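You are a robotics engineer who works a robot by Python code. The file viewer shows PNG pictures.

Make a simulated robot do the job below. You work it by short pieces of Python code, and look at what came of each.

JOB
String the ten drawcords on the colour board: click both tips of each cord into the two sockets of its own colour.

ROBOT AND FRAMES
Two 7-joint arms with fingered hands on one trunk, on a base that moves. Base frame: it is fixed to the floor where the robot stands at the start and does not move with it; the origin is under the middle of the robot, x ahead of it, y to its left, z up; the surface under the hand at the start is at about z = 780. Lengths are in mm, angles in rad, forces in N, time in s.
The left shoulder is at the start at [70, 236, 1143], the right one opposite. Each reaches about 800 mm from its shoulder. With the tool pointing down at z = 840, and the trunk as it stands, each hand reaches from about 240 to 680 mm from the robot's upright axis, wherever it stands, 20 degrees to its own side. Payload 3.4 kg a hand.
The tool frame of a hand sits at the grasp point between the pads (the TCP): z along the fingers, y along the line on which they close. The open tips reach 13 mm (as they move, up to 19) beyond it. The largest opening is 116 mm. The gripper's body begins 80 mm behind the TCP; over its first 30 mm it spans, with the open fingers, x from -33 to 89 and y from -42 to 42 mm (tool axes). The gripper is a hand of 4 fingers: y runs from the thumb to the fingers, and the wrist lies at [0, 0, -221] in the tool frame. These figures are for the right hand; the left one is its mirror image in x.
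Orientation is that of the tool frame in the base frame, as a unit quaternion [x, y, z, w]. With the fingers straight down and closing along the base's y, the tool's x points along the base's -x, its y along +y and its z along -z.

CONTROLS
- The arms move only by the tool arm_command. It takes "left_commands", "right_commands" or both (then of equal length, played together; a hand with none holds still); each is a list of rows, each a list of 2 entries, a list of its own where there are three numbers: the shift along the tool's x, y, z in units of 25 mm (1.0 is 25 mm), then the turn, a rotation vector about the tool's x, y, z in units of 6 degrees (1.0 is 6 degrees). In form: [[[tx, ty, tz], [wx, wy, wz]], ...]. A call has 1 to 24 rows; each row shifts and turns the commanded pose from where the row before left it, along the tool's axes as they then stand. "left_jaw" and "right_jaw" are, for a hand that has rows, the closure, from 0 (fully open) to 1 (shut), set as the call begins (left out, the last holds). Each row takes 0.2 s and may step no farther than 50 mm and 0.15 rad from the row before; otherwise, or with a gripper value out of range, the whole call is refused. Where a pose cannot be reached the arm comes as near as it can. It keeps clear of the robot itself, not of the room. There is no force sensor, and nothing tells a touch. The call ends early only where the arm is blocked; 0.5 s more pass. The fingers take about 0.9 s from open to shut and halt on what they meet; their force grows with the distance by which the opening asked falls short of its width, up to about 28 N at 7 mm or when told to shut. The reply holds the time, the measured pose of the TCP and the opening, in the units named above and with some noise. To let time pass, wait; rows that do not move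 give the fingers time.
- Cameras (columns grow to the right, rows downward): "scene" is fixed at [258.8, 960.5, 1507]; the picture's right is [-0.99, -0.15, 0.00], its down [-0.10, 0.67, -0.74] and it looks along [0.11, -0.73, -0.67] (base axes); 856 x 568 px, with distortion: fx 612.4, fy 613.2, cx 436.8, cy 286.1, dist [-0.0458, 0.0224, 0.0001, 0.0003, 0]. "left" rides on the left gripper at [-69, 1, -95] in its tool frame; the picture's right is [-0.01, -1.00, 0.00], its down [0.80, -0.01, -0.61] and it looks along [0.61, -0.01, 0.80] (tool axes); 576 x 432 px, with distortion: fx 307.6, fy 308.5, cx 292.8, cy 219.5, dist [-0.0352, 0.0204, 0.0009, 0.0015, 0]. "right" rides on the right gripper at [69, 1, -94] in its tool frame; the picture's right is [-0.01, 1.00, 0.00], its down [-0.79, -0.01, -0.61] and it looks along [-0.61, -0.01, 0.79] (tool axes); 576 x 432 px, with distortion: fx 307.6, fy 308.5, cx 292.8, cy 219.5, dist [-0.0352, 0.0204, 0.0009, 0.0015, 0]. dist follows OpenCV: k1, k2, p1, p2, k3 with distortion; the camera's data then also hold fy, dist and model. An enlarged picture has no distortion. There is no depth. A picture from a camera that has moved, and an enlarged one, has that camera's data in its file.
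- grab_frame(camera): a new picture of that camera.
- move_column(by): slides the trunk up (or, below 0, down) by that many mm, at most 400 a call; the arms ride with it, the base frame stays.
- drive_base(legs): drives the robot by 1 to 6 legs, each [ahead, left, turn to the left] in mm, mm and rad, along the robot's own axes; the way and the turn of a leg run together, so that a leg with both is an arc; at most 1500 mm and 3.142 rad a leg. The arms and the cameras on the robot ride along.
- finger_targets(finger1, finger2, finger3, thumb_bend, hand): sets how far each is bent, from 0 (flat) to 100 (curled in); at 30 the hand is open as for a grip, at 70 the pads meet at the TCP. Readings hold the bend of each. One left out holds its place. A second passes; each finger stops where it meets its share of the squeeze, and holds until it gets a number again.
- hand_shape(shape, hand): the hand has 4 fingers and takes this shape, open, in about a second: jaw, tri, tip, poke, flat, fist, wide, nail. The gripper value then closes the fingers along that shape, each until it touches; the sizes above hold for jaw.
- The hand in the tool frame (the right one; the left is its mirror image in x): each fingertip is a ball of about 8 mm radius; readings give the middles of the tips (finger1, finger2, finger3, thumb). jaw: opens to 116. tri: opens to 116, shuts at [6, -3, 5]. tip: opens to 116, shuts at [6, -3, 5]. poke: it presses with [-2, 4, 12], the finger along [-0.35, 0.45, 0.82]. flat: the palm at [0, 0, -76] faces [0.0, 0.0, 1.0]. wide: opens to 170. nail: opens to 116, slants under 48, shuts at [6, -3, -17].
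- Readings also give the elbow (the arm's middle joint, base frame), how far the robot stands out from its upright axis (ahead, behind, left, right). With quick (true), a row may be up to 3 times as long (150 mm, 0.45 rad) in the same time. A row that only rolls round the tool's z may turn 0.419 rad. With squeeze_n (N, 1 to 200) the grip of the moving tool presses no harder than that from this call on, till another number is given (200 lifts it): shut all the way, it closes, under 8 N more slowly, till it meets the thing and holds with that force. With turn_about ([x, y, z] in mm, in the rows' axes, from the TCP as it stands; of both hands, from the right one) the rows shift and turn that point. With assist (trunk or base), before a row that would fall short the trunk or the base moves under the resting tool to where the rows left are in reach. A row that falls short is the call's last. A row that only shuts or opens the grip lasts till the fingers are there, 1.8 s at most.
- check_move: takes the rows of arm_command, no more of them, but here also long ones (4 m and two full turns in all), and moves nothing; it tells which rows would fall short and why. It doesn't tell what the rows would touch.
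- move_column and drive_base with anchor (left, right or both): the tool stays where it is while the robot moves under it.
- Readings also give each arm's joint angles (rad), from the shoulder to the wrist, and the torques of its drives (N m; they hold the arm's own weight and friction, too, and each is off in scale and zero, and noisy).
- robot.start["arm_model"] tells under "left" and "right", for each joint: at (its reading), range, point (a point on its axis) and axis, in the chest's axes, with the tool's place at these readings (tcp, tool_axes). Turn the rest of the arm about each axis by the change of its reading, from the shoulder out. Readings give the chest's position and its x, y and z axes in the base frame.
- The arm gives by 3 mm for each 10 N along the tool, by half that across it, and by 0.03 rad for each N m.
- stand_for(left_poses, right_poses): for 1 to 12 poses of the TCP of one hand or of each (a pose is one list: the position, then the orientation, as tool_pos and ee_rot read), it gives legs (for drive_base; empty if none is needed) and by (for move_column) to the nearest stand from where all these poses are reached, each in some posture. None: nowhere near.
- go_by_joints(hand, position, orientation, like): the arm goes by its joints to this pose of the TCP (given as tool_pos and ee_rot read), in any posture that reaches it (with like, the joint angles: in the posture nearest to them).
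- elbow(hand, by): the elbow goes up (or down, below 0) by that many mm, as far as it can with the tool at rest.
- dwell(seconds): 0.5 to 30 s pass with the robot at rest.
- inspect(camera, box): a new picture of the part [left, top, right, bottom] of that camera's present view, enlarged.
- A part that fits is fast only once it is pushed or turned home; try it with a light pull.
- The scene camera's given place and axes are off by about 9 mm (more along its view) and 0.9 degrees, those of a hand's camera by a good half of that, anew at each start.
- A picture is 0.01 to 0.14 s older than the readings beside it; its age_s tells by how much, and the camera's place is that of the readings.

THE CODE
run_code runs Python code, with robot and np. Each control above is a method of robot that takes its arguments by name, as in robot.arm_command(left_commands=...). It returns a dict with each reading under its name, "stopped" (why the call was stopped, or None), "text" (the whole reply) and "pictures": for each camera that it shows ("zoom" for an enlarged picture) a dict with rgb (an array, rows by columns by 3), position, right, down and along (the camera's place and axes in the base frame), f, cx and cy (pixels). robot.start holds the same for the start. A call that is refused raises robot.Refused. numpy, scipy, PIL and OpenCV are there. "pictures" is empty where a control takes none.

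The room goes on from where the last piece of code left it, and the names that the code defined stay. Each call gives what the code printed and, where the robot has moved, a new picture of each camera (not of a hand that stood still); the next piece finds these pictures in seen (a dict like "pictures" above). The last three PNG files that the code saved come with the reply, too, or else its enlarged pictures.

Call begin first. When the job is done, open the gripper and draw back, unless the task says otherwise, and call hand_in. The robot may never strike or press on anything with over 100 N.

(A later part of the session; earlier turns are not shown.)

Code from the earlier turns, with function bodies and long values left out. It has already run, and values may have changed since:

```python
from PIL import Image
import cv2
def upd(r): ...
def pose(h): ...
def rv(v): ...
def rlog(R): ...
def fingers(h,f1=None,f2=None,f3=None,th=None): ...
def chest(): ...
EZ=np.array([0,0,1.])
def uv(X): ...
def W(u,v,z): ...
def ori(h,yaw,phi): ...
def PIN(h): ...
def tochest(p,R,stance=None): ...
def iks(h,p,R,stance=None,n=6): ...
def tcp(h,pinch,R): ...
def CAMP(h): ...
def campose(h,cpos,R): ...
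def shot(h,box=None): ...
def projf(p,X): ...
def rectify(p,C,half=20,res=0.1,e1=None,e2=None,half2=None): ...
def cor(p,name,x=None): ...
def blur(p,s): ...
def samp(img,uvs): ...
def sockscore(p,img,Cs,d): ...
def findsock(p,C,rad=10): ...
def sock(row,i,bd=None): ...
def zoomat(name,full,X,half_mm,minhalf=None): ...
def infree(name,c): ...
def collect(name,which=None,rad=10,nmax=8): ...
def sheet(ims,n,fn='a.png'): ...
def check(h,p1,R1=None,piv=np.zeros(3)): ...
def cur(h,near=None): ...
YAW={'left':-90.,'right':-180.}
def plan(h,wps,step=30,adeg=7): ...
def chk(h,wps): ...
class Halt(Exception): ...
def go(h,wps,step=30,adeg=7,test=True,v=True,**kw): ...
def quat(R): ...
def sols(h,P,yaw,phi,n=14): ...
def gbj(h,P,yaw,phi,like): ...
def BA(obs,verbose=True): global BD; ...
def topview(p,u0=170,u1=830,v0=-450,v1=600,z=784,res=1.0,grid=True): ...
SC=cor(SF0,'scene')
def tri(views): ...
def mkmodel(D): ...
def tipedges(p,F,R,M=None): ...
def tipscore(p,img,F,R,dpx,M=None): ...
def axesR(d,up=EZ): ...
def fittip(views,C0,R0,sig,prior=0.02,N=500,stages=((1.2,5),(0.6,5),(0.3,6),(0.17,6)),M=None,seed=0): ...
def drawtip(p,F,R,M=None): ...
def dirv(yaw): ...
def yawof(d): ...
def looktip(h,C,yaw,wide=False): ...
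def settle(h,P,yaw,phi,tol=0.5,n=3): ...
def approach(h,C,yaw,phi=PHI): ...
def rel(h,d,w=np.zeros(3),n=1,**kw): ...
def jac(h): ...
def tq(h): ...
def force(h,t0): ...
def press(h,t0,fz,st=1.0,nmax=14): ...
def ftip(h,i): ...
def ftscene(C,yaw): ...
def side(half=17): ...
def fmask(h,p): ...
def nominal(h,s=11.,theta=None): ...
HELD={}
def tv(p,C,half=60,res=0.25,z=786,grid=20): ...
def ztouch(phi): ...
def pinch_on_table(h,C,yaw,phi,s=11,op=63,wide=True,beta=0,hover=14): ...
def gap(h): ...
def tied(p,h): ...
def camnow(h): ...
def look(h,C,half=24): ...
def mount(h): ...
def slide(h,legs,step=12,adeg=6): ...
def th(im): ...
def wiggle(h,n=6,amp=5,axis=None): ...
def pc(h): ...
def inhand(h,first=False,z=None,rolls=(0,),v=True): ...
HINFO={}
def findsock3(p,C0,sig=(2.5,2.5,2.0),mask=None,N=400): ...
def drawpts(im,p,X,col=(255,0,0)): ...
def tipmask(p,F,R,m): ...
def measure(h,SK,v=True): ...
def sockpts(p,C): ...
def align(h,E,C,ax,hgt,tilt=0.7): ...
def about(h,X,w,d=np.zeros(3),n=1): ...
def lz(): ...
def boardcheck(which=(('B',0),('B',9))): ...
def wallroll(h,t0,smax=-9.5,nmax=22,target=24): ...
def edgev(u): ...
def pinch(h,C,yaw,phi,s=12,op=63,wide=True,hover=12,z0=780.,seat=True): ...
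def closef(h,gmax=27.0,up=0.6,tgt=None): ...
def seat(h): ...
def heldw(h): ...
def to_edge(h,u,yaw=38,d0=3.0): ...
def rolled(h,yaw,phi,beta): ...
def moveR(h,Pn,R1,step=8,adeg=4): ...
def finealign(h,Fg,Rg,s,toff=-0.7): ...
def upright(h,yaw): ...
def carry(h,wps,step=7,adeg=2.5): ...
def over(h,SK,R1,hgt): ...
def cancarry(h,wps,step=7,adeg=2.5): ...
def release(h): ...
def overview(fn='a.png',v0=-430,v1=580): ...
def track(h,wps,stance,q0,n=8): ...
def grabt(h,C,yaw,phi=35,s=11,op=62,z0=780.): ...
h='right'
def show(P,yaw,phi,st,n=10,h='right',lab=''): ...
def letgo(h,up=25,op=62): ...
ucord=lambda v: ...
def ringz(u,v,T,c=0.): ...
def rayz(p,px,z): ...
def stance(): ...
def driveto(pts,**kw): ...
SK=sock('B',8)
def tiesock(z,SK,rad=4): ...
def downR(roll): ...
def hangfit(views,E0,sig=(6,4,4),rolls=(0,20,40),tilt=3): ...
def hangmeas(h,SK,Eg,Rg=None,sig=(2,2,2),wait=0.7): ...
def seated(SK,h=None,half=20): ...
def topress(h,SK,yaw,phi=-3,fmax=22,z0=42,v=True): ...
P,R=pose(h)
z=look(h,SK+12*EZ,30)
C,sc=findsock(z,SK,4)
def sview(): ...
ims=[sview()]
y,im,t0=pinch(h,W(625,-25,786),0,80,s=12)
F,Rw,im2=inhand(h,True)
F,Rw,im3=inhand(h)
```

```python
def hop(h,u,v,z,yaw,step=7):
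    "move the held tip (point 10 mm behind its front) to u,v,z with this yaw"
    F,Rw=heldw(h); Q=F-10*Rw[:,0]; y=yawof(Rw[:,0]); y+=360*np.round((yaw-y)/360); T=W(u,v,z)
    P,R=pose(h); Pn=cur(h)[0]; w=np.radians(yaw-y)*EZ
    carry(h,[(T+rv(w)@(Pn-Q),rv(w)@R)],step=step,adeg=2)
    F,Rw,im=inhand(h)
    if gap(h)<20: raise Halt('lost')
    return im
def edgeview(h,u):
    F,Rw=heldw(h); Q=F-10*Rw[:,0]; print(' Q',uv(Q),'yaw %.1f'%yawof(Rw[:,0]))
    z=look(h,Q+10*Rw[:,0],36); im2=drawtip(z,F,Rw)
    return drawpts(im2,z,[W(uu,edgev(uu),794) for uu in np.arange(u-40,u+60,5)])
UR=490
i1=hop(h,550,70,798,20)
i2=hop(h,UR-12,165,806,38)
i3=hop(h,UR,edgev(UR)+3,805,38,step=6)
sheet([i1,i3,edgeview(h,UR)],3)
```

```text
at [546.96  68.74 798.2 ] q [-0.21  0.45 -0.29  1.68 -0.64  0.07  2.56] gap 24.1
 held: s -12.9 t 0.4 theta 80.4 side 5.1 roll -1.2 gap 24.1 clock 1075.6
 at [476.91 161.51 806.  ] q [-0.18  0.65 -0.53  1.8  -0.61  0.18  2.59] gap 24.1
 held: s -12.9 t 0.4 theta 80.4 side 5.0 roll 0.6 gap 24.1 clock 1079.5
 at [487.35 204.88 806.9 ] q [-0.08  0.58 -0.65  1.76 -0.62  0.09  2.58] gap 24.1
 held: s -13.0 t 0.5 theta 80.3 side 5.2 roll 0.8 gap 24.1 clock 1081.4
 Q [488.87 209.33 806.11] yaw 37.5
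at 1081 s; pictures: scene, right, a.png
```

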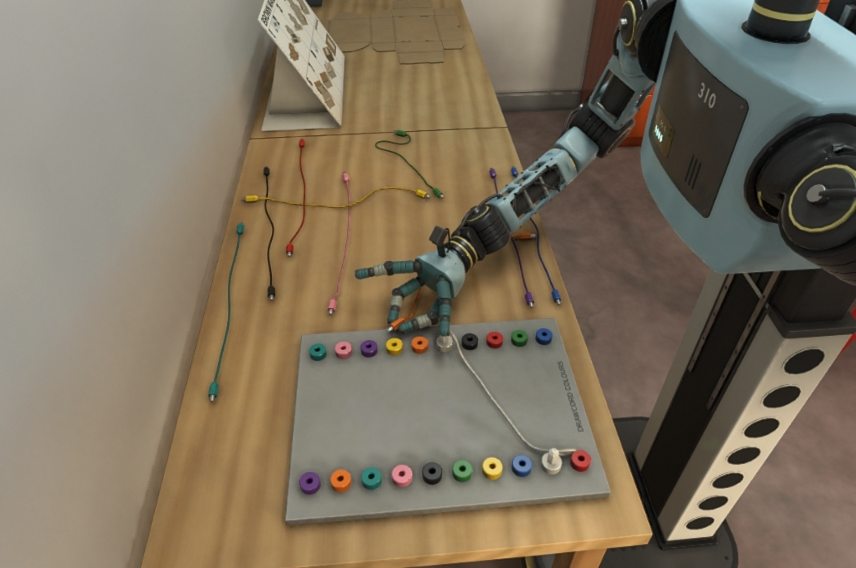

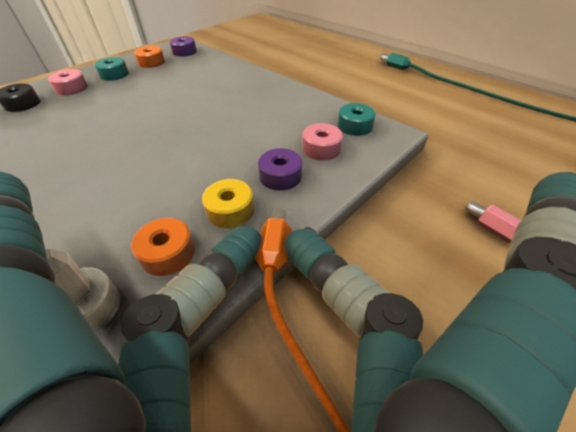

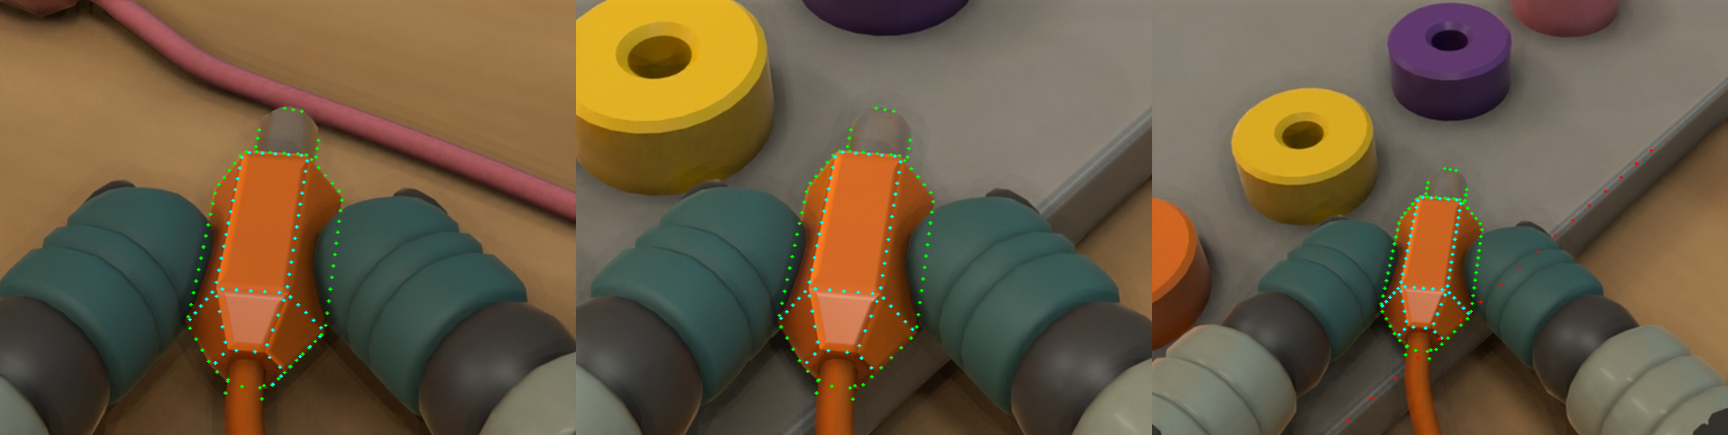

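```python
def setdown(h):
    F,Rw=heldw(h); Q=F-10*Rw[:,0]
    rel(h,(802.5-Q[2])*EZ,n=2); t0=tq(h); press(h,t0,4.5,1.0,nmax=6)
    F,Rw=heldw(h); fingers(h,f2=63.5,f3=63.5); rel(h,6*EZ,n=2)
    Q=F-10*Rw[:,0]; Q[2]=800
    return looktip(h,Q,yawof(Rw[:,0]))
def regrip(h,Fg,Rg,y,toff=0.5):
    Q=Fg-10*Rg[:,0]
    if abs(Q[2]-800)>2.5 or abs(Rg[2,0])>0.1: raise Halt('tip not flat on the edge')
    G=Fg-14*Rg[:,0]; G[2]=808
    moveR(h,G,rolled(h,y,75,20),step=6,adeg=3); YAW[h]=y
    for k in range(3):
        Fg,Rg,d,im=finealign(h,Fg,Rg,14,toff); print(' fine',uv(d))
        if k==0: d=d+2*EZ
        if k and np.linalg.norm(d)<0.7: break
        rel(h,d,n=2 if k==0 else 1)
    P,R=pose(h)
    closef(h,up=0,tgt=71); fingers(h,f2=74,f3=74)
    HELD[h]=(R.T@(Fg-P),R.T@Rg)
    F,Rw,im2=inhand(h,rolls=(0,-10,10))
    rel(h,15*EZ,n=4); F,Rw,im3=inhand(h)
    return [im,im2,im3]
Fg,Rg,y,im=setdown(h)
ims=[im]
try: ims+=regrip(h,Fg,Rg,y)
finally: sheet([cv2.resize(i,(384,288)) for i in ims],4)
```

```text
press 5 [487.83 203.69 800.5 ] [ 0.42  0.08 -5.96]
 tip front [499.34 205.76 799.74] yaw 39.3 pitch 2.2 roll -23.4 score 4.13
 fine [ 1.8  -1.03 -9.42]
 fine [ 0.   -6.07 -4.45]
 fine [ 3.75 -3.49 -4.12]
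 closed 0 [-18.4   9.4   5.7 -19.7 -14.1   5.5]
 held: s -15.1 t 0.3 theta 83.2 side 4.7 roll -35.6 gap 13.6 clock 1093.6
 held: s -11.5 t 3.1 theta 80.3 side 4.0 roll -36.6 gap 13.2 clock 1094.8
at 1095 s; pictures: scene, right, a.png
```

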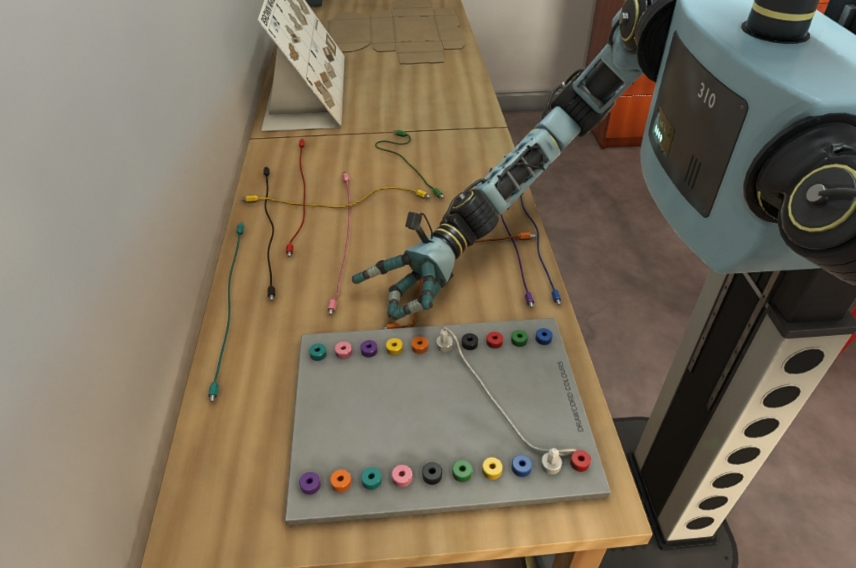

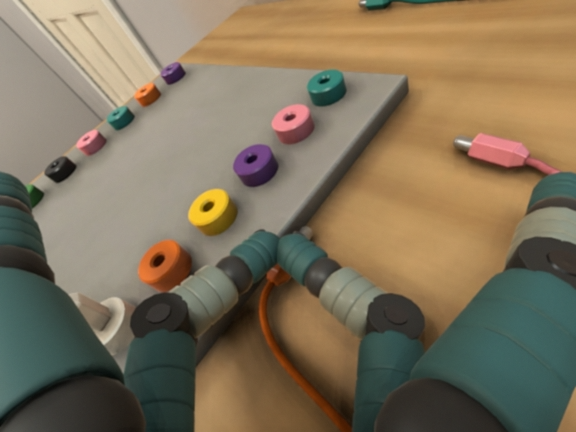

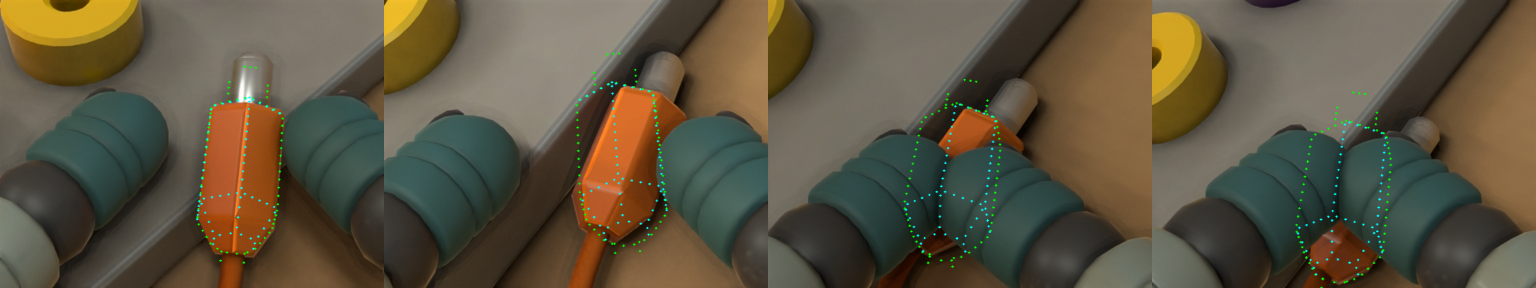

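```python
fingers(h,f2=60,f3=60)
moveR(h,W(480,170,850),ori(h,30,50),step=10,adeg=5); YAW[h]=30
boardcheck()
Fg,Rg,y,im=looktip(h,W(490,195,786),20,True)
z=look(h,W(480,180,786),70)
sheet([im,tv(z,W(480,170,786),54,0.25,784)],2)
```

```text
board shift [ 0.08 -0.02  0.02  0.08]
 tip front [505.07 199.67 784.62] yaw 17.4 pitch -0.3 roll -4.3 score 3.24
at 1097 s; pictures: scene, right, a.png
```

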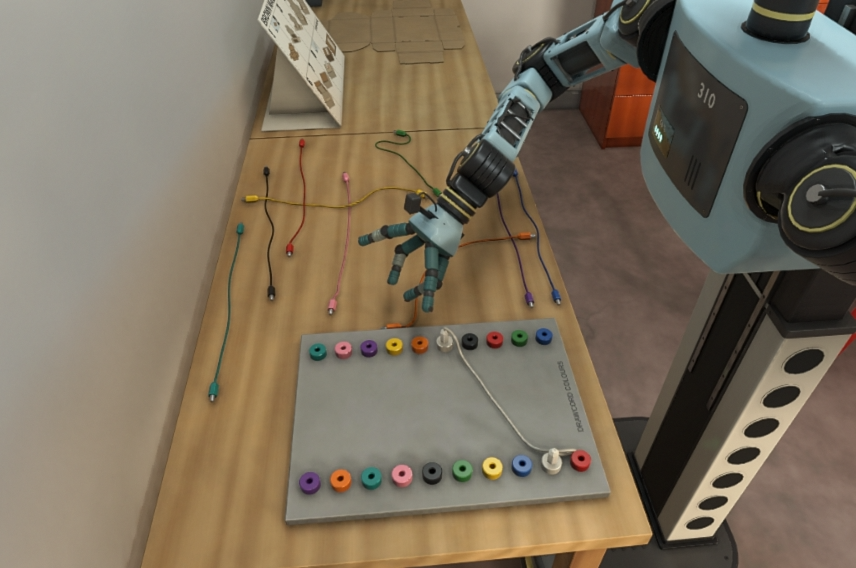

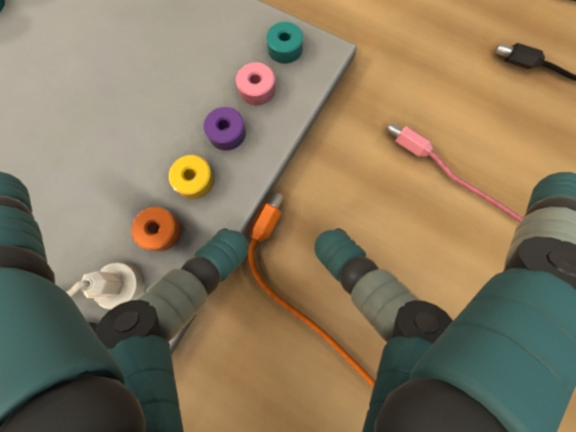

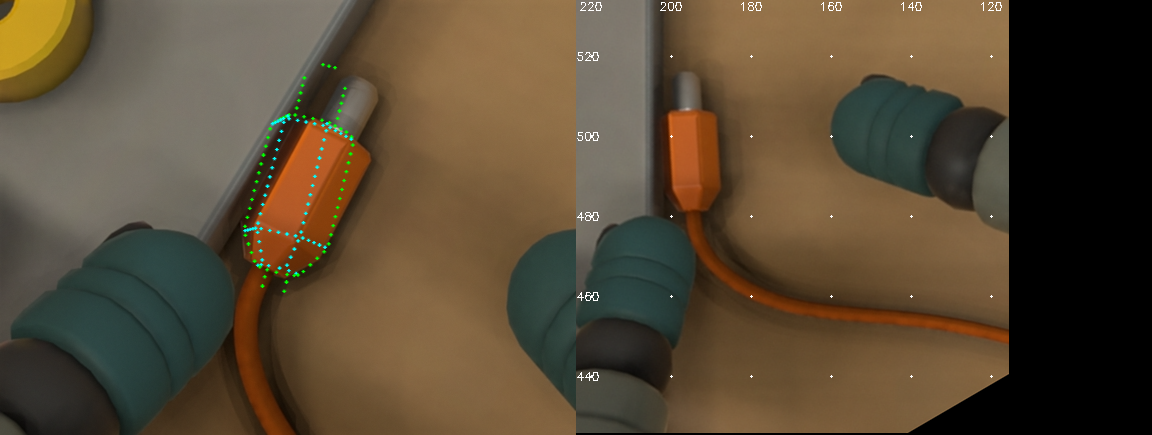

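```python
fingers(h,f2=72,f3=72)
go(h,[(W(496,190,840),85,15),(W(496,195,812),88,10)])
P,R=pose(h); rel(h,W(496,195,806)-(P+R@pc(h)),n=2); t0=tq(h)
f=press(h,t0,3.5,1.0,nmax=10)
ims=[look(h,W(496,190,786),40)['rgb']]
rel(h,W(0,-45,0),n=9); print(force(h,t0))
ims.append(look(h,W(496,160,786),40)['rgb'])
rel(h,40*EZ,n=3); fingers(h,f2=60,f3=60)
z=look(h,W(490,160,786),60); ims.append(tv(z,W(490,160,786),54,0.25,784))
sheet(ims,3)
```

```text
right pinch [495.88 193.98 811.73] err [-0.12 -1.02 -0.27] yaw 88.0 phi 9.8 q [ 1.1   0.45 -1.45  1.49  1.25 -1.3   1.06] elb [ 321.  -72. 1087.]
 press 4 [497.15 195.32 800.2 ] [ 1.52  1.89 -5.  ]
[ 1.23  0.45 -1.72]
at 1108 s; pictures: scene, right, a.png
```

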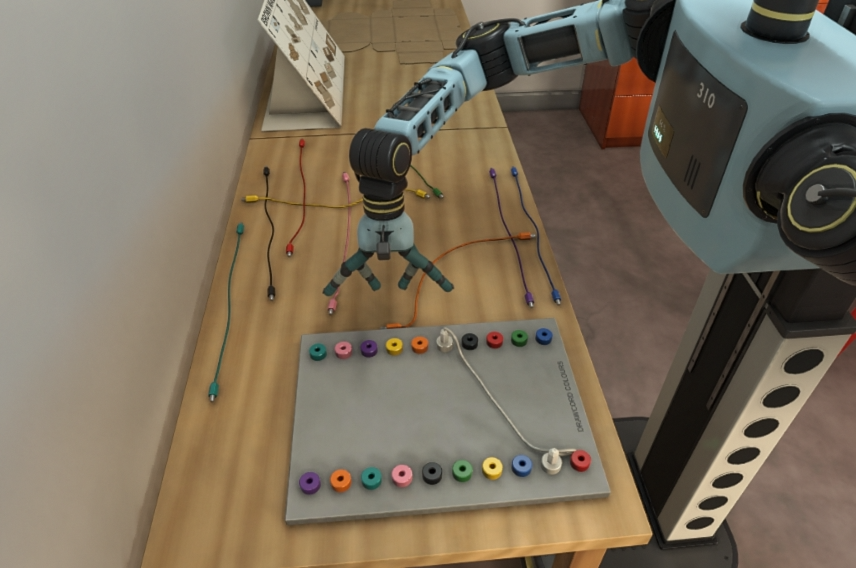

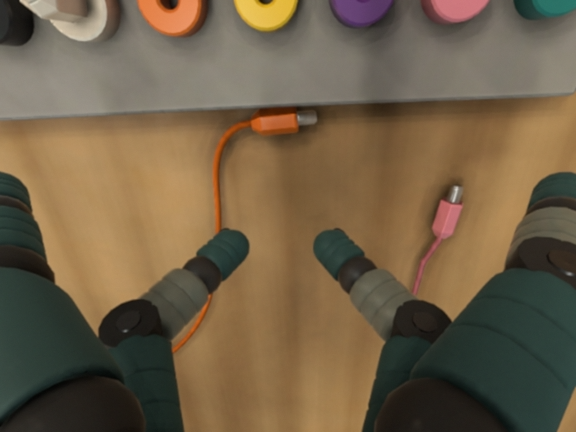

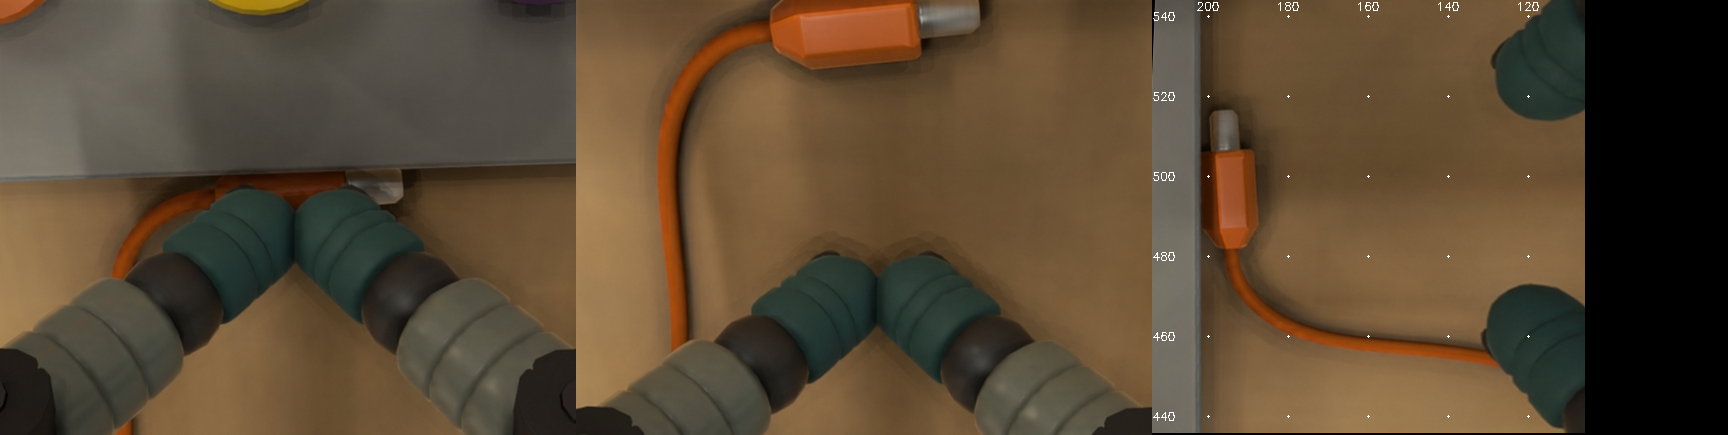

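```python
def plough(h,path,yaw,phi=25):
    fingers(h,f2=72,f3=72)
    go(h,[(W(*path[0],825),yaw,phi),(W(*path[0],796),yaw,phi)],step=15,v=False); t0=tq(h)
    f=press(h,t0,4,1.0,nmax=10); rel(h,(-f[2]/3.3)*EZ)
    for u,v in path[1:]:
        d=W(u,v,0)-cur(h)[0]; d[2]=0; rel(h,d,n=int(np.ceil(np.linalg.norm(d)/10)))
    d=W(*path[-2],0)-W(*path[-1],0); rel(h,6*d/np.linalg.norm(d)); rel(h,45*EZ,n=3); fingers(h,f2=60,f3=60)
plough(h,[(430,150),(490,85)],60)
go(h,[(W(480,110,850),90,50)])
z=look(h,W(480,130,786),80); Image.fromarray(tv(z,W(480,130,786),80,0.3,784)).save('a.png')
```

```text
press 9 [429.49 149.96 789.51] [ 1.28  0.69 -4.43]
right pinch [479.87 110.22 849.98] err [-0.13  0.22 -0.02] yaw 89.9 phi 49.8 q [ 0.8   0.98 -1.15  1.62  2.02 -0.98  0.23] elb [ 220. -191. 1086.]
at 1123 s; pictures: scene, right, a.png
```

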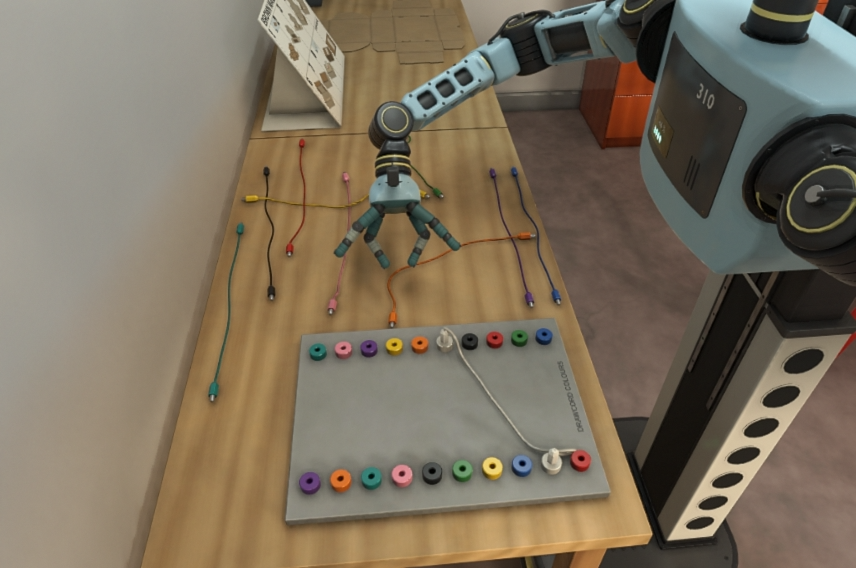

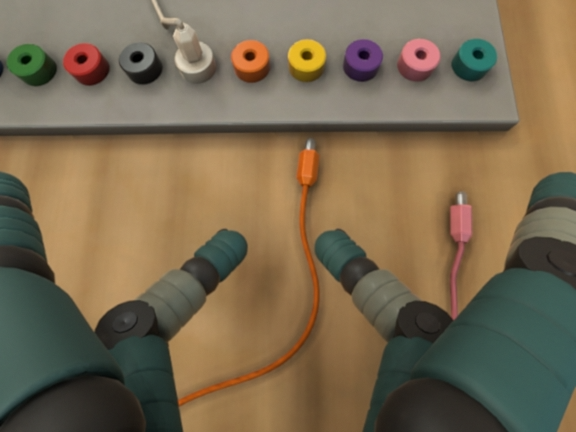

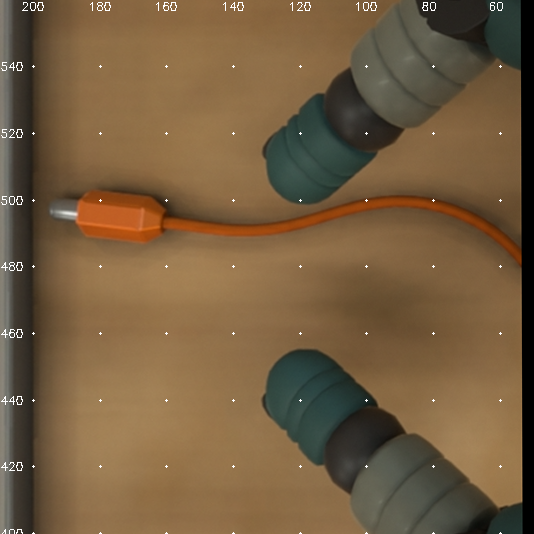

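```python
def flatpick(h,C,yaw,s=12):
    y,im,t0=pinch(h,C,yaw,80,s=s)
    if gap(h)>27: closef(h); seat(h)
    rel(h,7*EZ,n=3)
    F,Rw,im2=inhand(h,True)
    if gap(h)<20 or abs(HINFO['t'])>2.0: sheet([im,im2],2); raise Halt('poor grip')
    return im2
def standup(h,Pn,yaw,parts=3,tmax=2.0):
    "turn the held tip pin-down while the pinch goes to Pn"
    ims=[]; P0=cur(h)[0]; R0=pose(h)[1]
    for k in range(1,parts+1):
        R1=upright(h,yaw); R=pose(h)[1]; Rk=rv(rlog(R1@R.T)/(parts+1-k))@R
        Pk=P0+(Pn-P0)*k/parts; Pk[2]=P0[2]+(Pn[2]-P0[2])*(k/parts)**0.7
        carry(h,[(Pk,Rk)],step=6,adeg=2)
        F,Rw,im=inhand(h); ims.append(im)
        if gap(h)<20 or abs(HINFO['t'])>tmax: sheet(ims,3); raise Halt('grip going')
    return ims
SK=sock('A',4)
print(chk(h,[(W(496,172,786),83,80),(W(480,165,820),45,-10),(SK+30*EZ,45,-10)]))
go(h,[(W(492,150,835),83,70)])
im=flatpick(h,W(496,175,786),83)
ims=standup(h,W(475,165,815),45)
sheet([cv2.resize(i,(384,288)) for i in [im]+ims],4)
```

```text
(True, 'every row is in reach')
right pinch [493.28 151.76 834.31] err [ 1.28  1.76 -0.69] yaw 82.9 phi 69.9 q [ 0.56  0.85 -1.    1.45  2.37 -0.88 -0.14] elb [ 206. -171. 1042.]
 tip front [497.15 186.24 786.31] yaw 83.4 pitch -1.3 roll 0.0 score 5.53
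 tip front [495.75 185.05 785.95] yaw 83.6 pitch -0.9 roll 0.1 score 5.67
 press 5 [496.52 173.96 785.81] [ 1.25  1.76 -6.93]
 fine [-1.15 -1.27] closed [-18.7  16.    6.7 -18.6 -17.1   7. ] [ 1.77  2.15 -2.61]
 press 4 [495.33 171.47 787.12] [  1.47   2.53 -13.91]
 closed 0 [-18.4  13.6   6.1 -19.2 -12.9   6.9]
 press 3 [495.26 171.75 787.02] [-0.96  1.01 -8.29]
 held: s -13.8 t -0.1 theta 80.6 side 3.0 roll 0.5 gap 27.6 clock 1138.8
 at [488.69 169.04 800.71] q [ 0.81  0.87 -1.33  1.61  1.93 -0.63  0.59] gap 27.6
 held: s -13.6 t -0.2 theta 81.3 side 2.8 roll 0.8 gap 27.6 clock 1142.4
 at [481.94 168.19 808.84] q [ 1.17  0.7  -1.59  1.66  1.41 -0.96  1.52] gap 26.5
 held: s -13.8 t 0.0 theta 80.9 side 2.5 roll -0.2 gap 26.5 clock 1145.9
 at [474.21 164.46 814.67] q [ 1.28  0.33 -1.68  1.31  1.43 -1.45  1.8 ] gap 26.5
 held: s -13.6 t -0.0 theta 82.3 side 2.6 roll -1.6 gap 26.5 clock 1149.7
at 1150 s; pictures: scene, right, a.png
```

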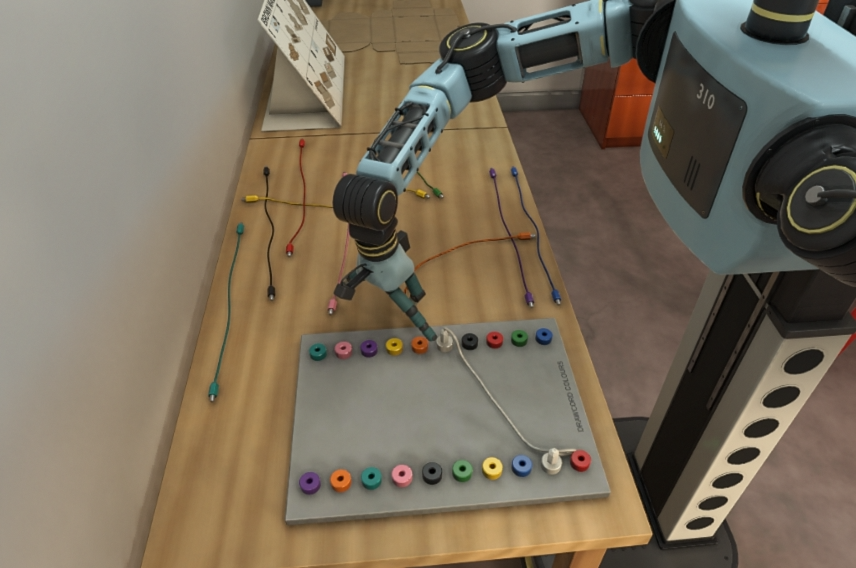

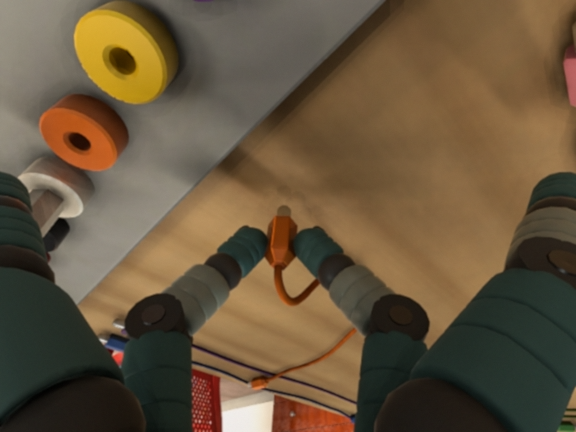

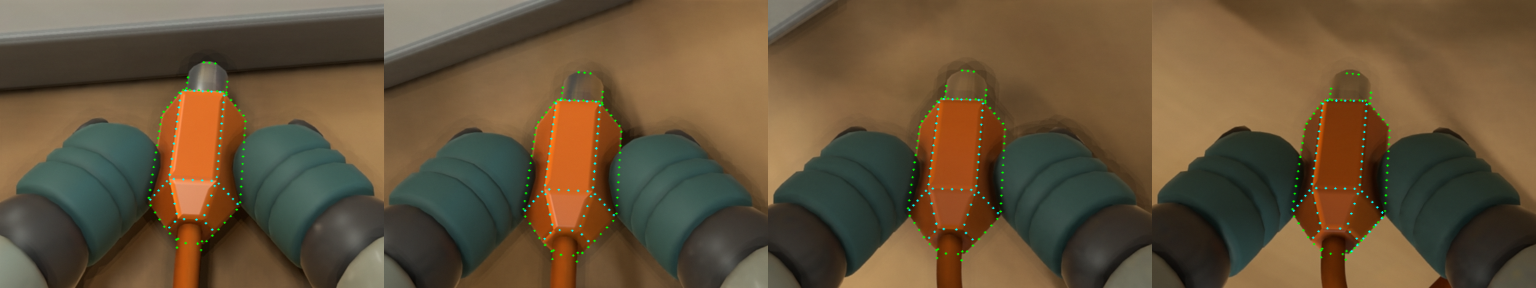

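```python
def aim(h,SK,hgts=(6,2.5,2.5),tol=0.6):
    "centre the held pin over the hole"
    a=dirv(cur(h,YAW[h])[1]); bias=1.3*a+0.9*EZ
    for k,hg in enumerate(hgts):
        E,C,ax,im=measure(h,SK,v=False); e=E-C-bias
        print(' pin-hole',uv(e),'axis',uv(ax),'t %.1f s %.1f gap %.1f'%(HINFO['t'],HINFO['s'],gap(h)))
        if gap(h)<20: raise Halt('lost')
        if k==len(hgts)-1 and np.linalg.norm(e[:2])<tol: break
        align(h,E-bias,C,ax,hg)
    return e,im
carry(h,[(W(475,168,846),pose(h)[1]),(over(h,SK,upright(h,45),14),upright(h,45))],step=6,adeg=2)
e,im=aim(h,SK)
z2=zoomat('scene',SC,SK+10*EZ,30)
sheet([im,cv2.resize(z2['rgb'],(651,432))],2)
```

```text
at [454.5  248.26 845.98] q [ 1.33  0.13 -1.67  1.27  1.48 -1.49  1.94] gap 26.5
 pin-hole [-1.36  0.01 14.25] axis [-0.01  0.01 -1.  ] t 0.0 s -13.7 gap 26.5
 pin-hole [-0.02  1.05  6.09] axis [ 0.    0.01 -1.  ] t 0.2 s -13.8 gap 26.5
 pin-hole [ 0.53 -0.1   1.47] axis [ 0. -0. -1.] t 0.2 s -13.8 gap 26.5
at 1156 s; pictures: scene, right, a.png
```

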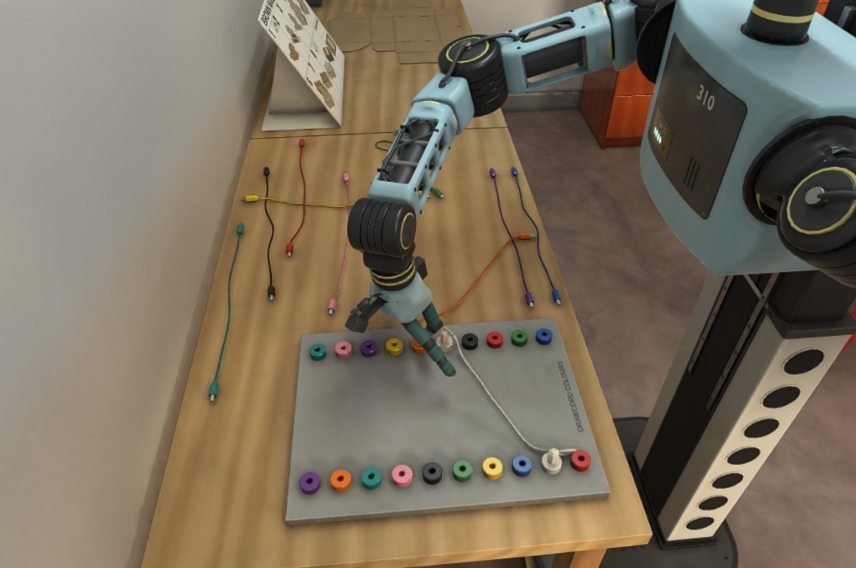

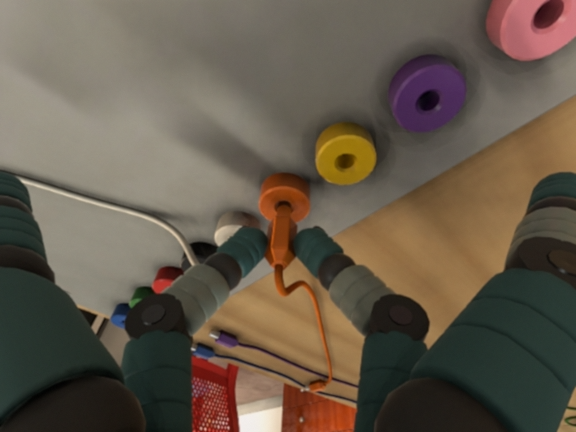

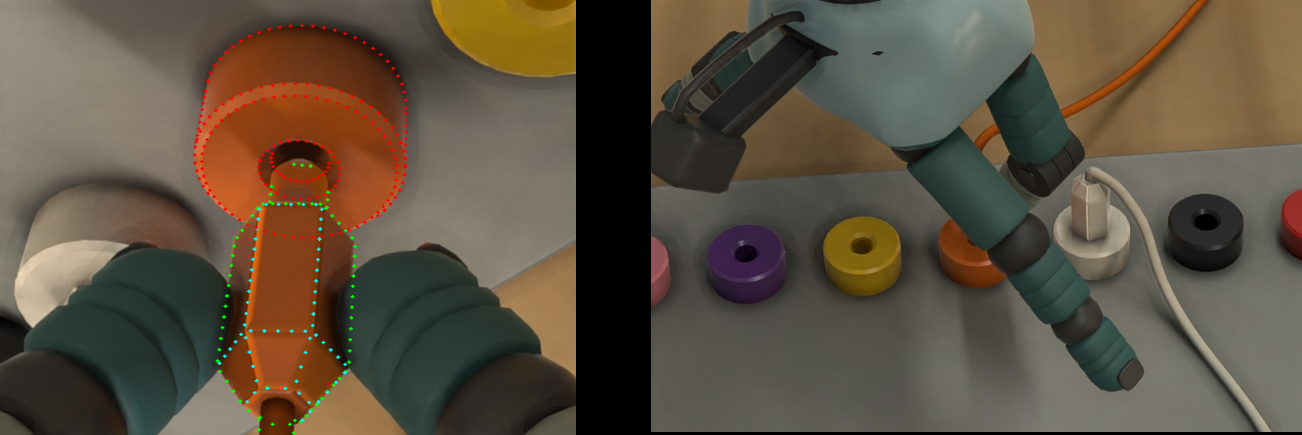

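```python
def enter(h,SK,depth=-4.0,fmax=7,nmax=9):
    a=dirv(cur(h,YAW[h])[1]); bias=1.3*a+0.9*EZ; t0=tq(h); ims=[]
    for k in range(nmax):
        rel(h,-1.2*EZ); f=force(h,t0)
        if k%2==0 and -f[2]<fmax: continue
        E,C,ax,im=measure(h,SK,v=False); e=E-C-bias; ims.append(im)
        print(' pin-hole',uv(e),'axis',uv(ax),'f',f,'t %.1f s %.1f gap %.1f'%(HINFO['t'],HINFO['s'],gap(h)))
        if e[2]<depth or -f[2]>fmax or ax[2]>-0.99 or gap(h)<20: break
    return e,ax,ims
e,ax,ims=enter(h,SK)
sheet([cv2.resize(i,(384,288)) for i in ims],4)
```

```text
pin-hole [ 0.5  -0.13  0.62] axis [-0.   -0.01 -1.  ] f [ 0.14  0.05 -0.21] t 0.3 s -13.8 gap 26.5
 pin-hole [-0.52 -0.79 -1.45] axis [-0.03 -0.01 -1.  ] f [ 0.29 -0.16 -1.82] t 0.2 s -13.3 gap 26.5
 pin-hole [-0.49 -0.8  -2.69] axis [-0.04 -0.01 -1.  ] f [ 0.08 -0.06 -3.02] t 0.4 s -13.2 gap 26.5
 pin-hole [-0.38 -0.7  -3.97] axis [-0.02 -0.01 -1.  ] f [-0.1   0.2  -4.16] t 0.5 s -12.8 gap 26.5
at 1161 s; pictures: scene, right, a.png
```

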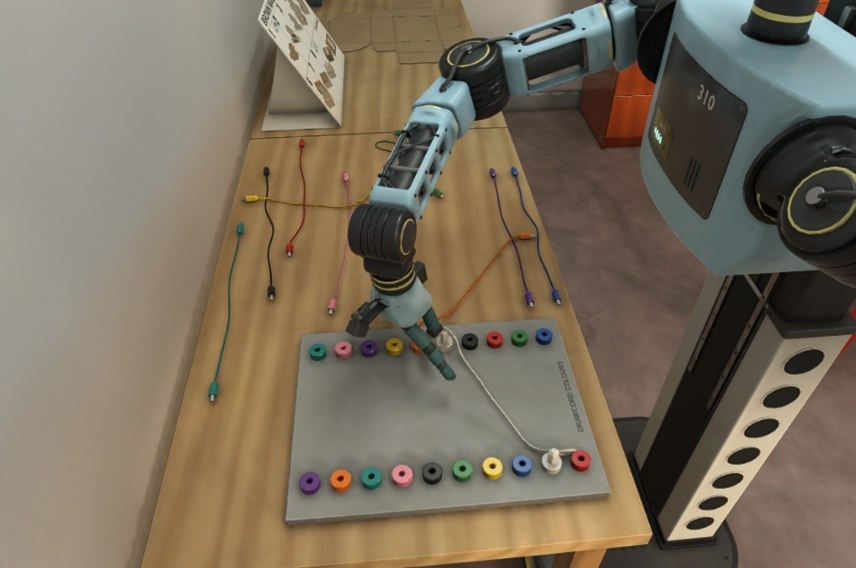

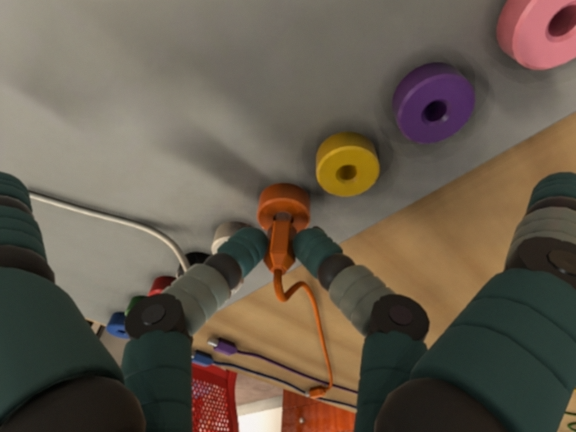

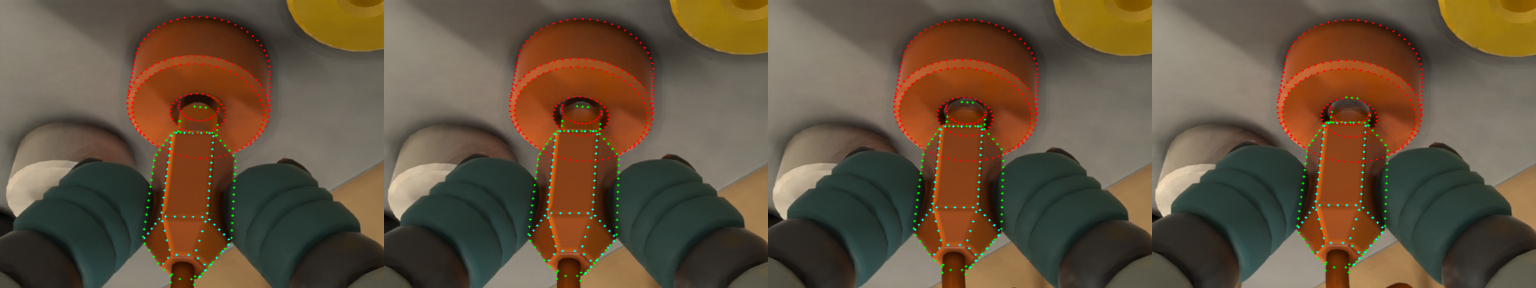

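```python
def pushhome(h,SK,z0=44,fmax=22):
    "fingers open above or about the tip -> press on its tail"
    P,R=pose(h); rel(h,SK+60*EZ-(P+R@pc(h)),n=4)
    fingers(h,f2=74,f3=74)
    P,R=pose(h); z=look(h,SK+12*EZ,30); C,sc=findsock(z,SK,4)
    if np.linalg.norm(C-SK)>3.5: print('socket fit off',uv(C-SK)); C=SK
    a=dirv(cur(h,YAW[h])[1])
    rel(h,C+(z0+2)*EZ-(P+R@pc(h)),n=3); rel(h,-2*EZ); t0=tq(h); log=[]
    for k in range(24):
        rel(h,-(2.0 if not log or log[-1][1]<14 else 1.3)*EZ); f=force(h,t0); P,R=pose(h); log.append(((P+R@pc(h))[2]-SK[2],-f[2],gap(h)))
        if -f[2]>fmax or log[-1][0]<25: break
    im=look(h,SK+14*EZ,28)['rgb']
    print(' press',' '.join('%.1f/%.0f'%l[:2] for l in log),'gap %.1f'%gap(h))
    rel(h,30*EZ,n=4); fingers(h,f2=60,f3=60)
    return log,im
fingers(h,f2=63,f3=63)
log,i1=pushhome(h,SK,z0=42)
d1,i2=seated(SK,h)
sheet([i1,i2],2)
```

```text
press 40.8/2 39.0/4 37.7/5 36.6/6 31.8/6 31.3/6 30.1/8 30.5/11 29.9/15 29.7/19 29.8/22 gap 13.9
 shoulder-socket [ 0.08 -0.2   0.3 ] axis [-0.03  0.04 -1.  ] sc 4.30
at 1175 s; pictures: scene, right
```

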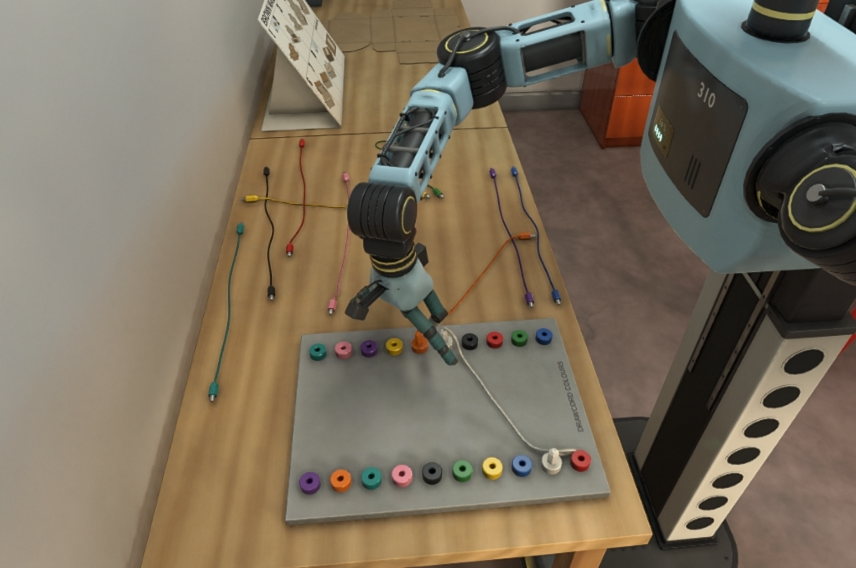

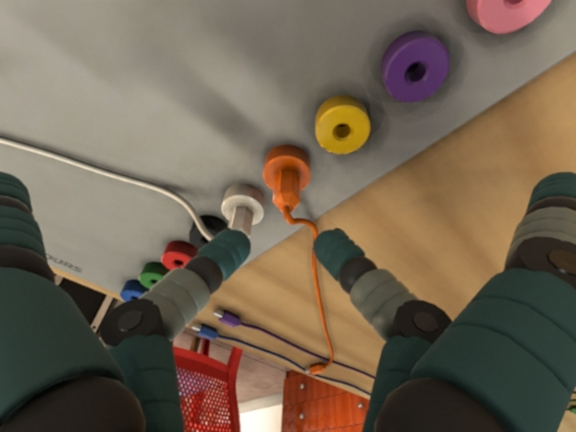

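```python
def cordmask(p,ref):
    x=p['rgb'].astype(float); s=x.sum(2,keepdims=True)+12; c=x/s; r=np.array(ref,float); r=r/(r.sum()+12)
    return np.linalg.norm(c-r,axis=2)
go(h,[(W(450,230,885),45,10),(W(400,170,870),30,55)])
z=look(h,W(430,190,800),80); z2=zoomat('scene',SC,W(420,190,800),70)
def profile(z,A,B):
    "dots in the vertical plane from A toward B"
    im=z['rgb'].copy(); a=uv(A); b=uv(B)
    for zz in (780,790,800,810,820,830):
        vs=np.arange(130,250,10); pts=projf(z,np.array([W(a[0]+(v-a[1])*(b[0]-a[0])/(b[1]-a[1]),v,zz) for v in vs]))
        for v,q in zip(vs,pts): cv2.circle(im,(int(q[0]),int(q[1])),2 if v%50 else 4,(0,255,0) if zz%20==0 else (255,0,255),-1)
    return im
sheet([profile(z,SK,W(247,-25,780)),cv2.resize(profile(z2,SK,W(247,-25,780)),(651,432))],2)
```

```text
right pinch [399.71 170.54 869.46] err [-0.29  0.54 -0.54] yaw 30.0 phi 55.0 q [ 0.79  1.08 -1.65  2.44 -0.21 -0.94  2.91] elb [ 198. -209. 1092.]
at 1177 s; pictures: scene, right, a.png
```

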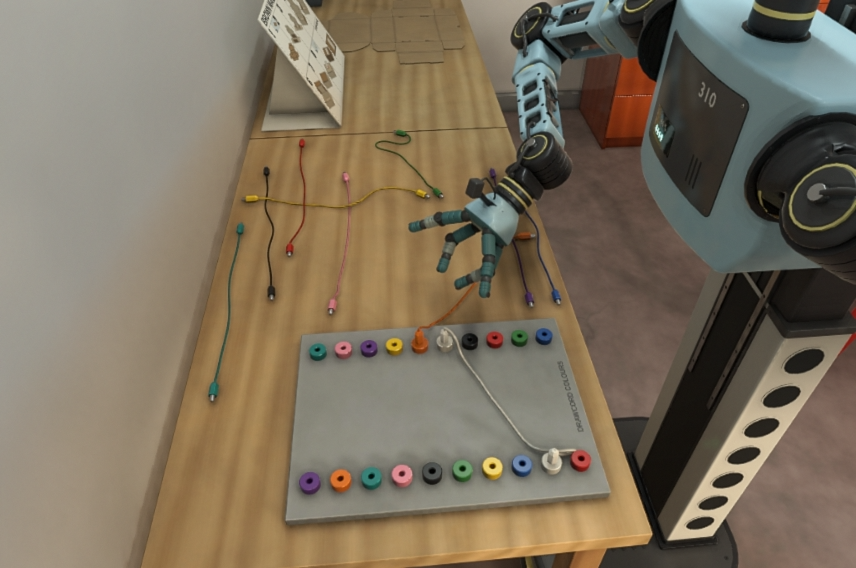

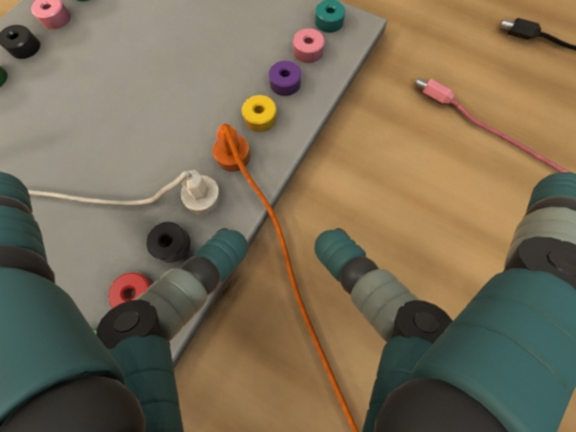

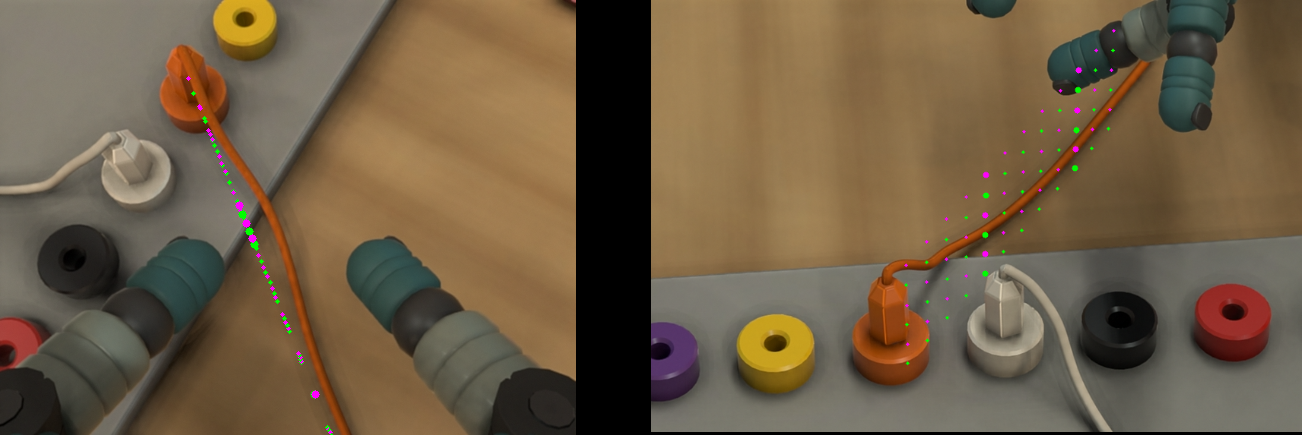

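```python
def cordu(p,v,z,ug,span=30):
    us=np.arange(ug-span,ug+span,0.5); img=blur(p,1.0); best=0
    def I(du,dv=0): return samp(img,projf(p,np.array([W(u+du,v+dv,z) for u in us])))
    c=I(0); d=np.minimum(np.linalg.norm(c-I(4),axis=-1),np.linalg.norm(c-I(-4),axis=-1))
    d=np.convolve(d,np.ones(4)/4,'same'); k=np.argmax(d); return us[k],d[k]
def hook(h,ug,v=192.,yaw=88,phi=72):
    fingers(h,f2=58,f3=58)
    go(h,[(W(ug,v-25,845),yaw,55)],v=False)
    z=look(h,W(ug,v,793),45); u,sc=cordu(z,v,793,ug,25); print(' cord at u %.1f contrast %.0f'%(u,sc))
    ims=[drawpts(z['rgb'].copy(),z,[W(u,v,793)])]
    go(h,[(W(u,v-1,812),yaw,phi)],step=12,v=False)
    P,R=pose(h); rel(h,W(u,v-2,791)-(P+R@pc(h)),n=4); t0=tq(h)
    f=press(h,t0,4,1.0,nmax=7); rel(h,(-f[2]/3.3+0.8)*EZ)
    closef(h,gmax=19,up=0.5,tgt=71)
    ims.append(look(h,cur(h)[0],40)['rgb'])
    rel(h,W(0,-4,14),n=4); fingers(h,f2=71,f3=71); rel(h,W(12,-10,8),n=3); print(' gap %.1f'%gap(h))
    ims.append(look(h,cur(h)[0],50)['rgb'])
    return ims
ims=hook(h,416)
sheet(ims,3)
```

```text
cord at u 430.0 contrast 84
 press 6 [429.8  189.45 787.33] [-0.19  0.32 -8.05]
 closed 0 [-18.5   9.3   4.8 -18.6  -9.1   4.2]
 gap 17.8
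at 1191 s; pictures: scene, right, a.png
```

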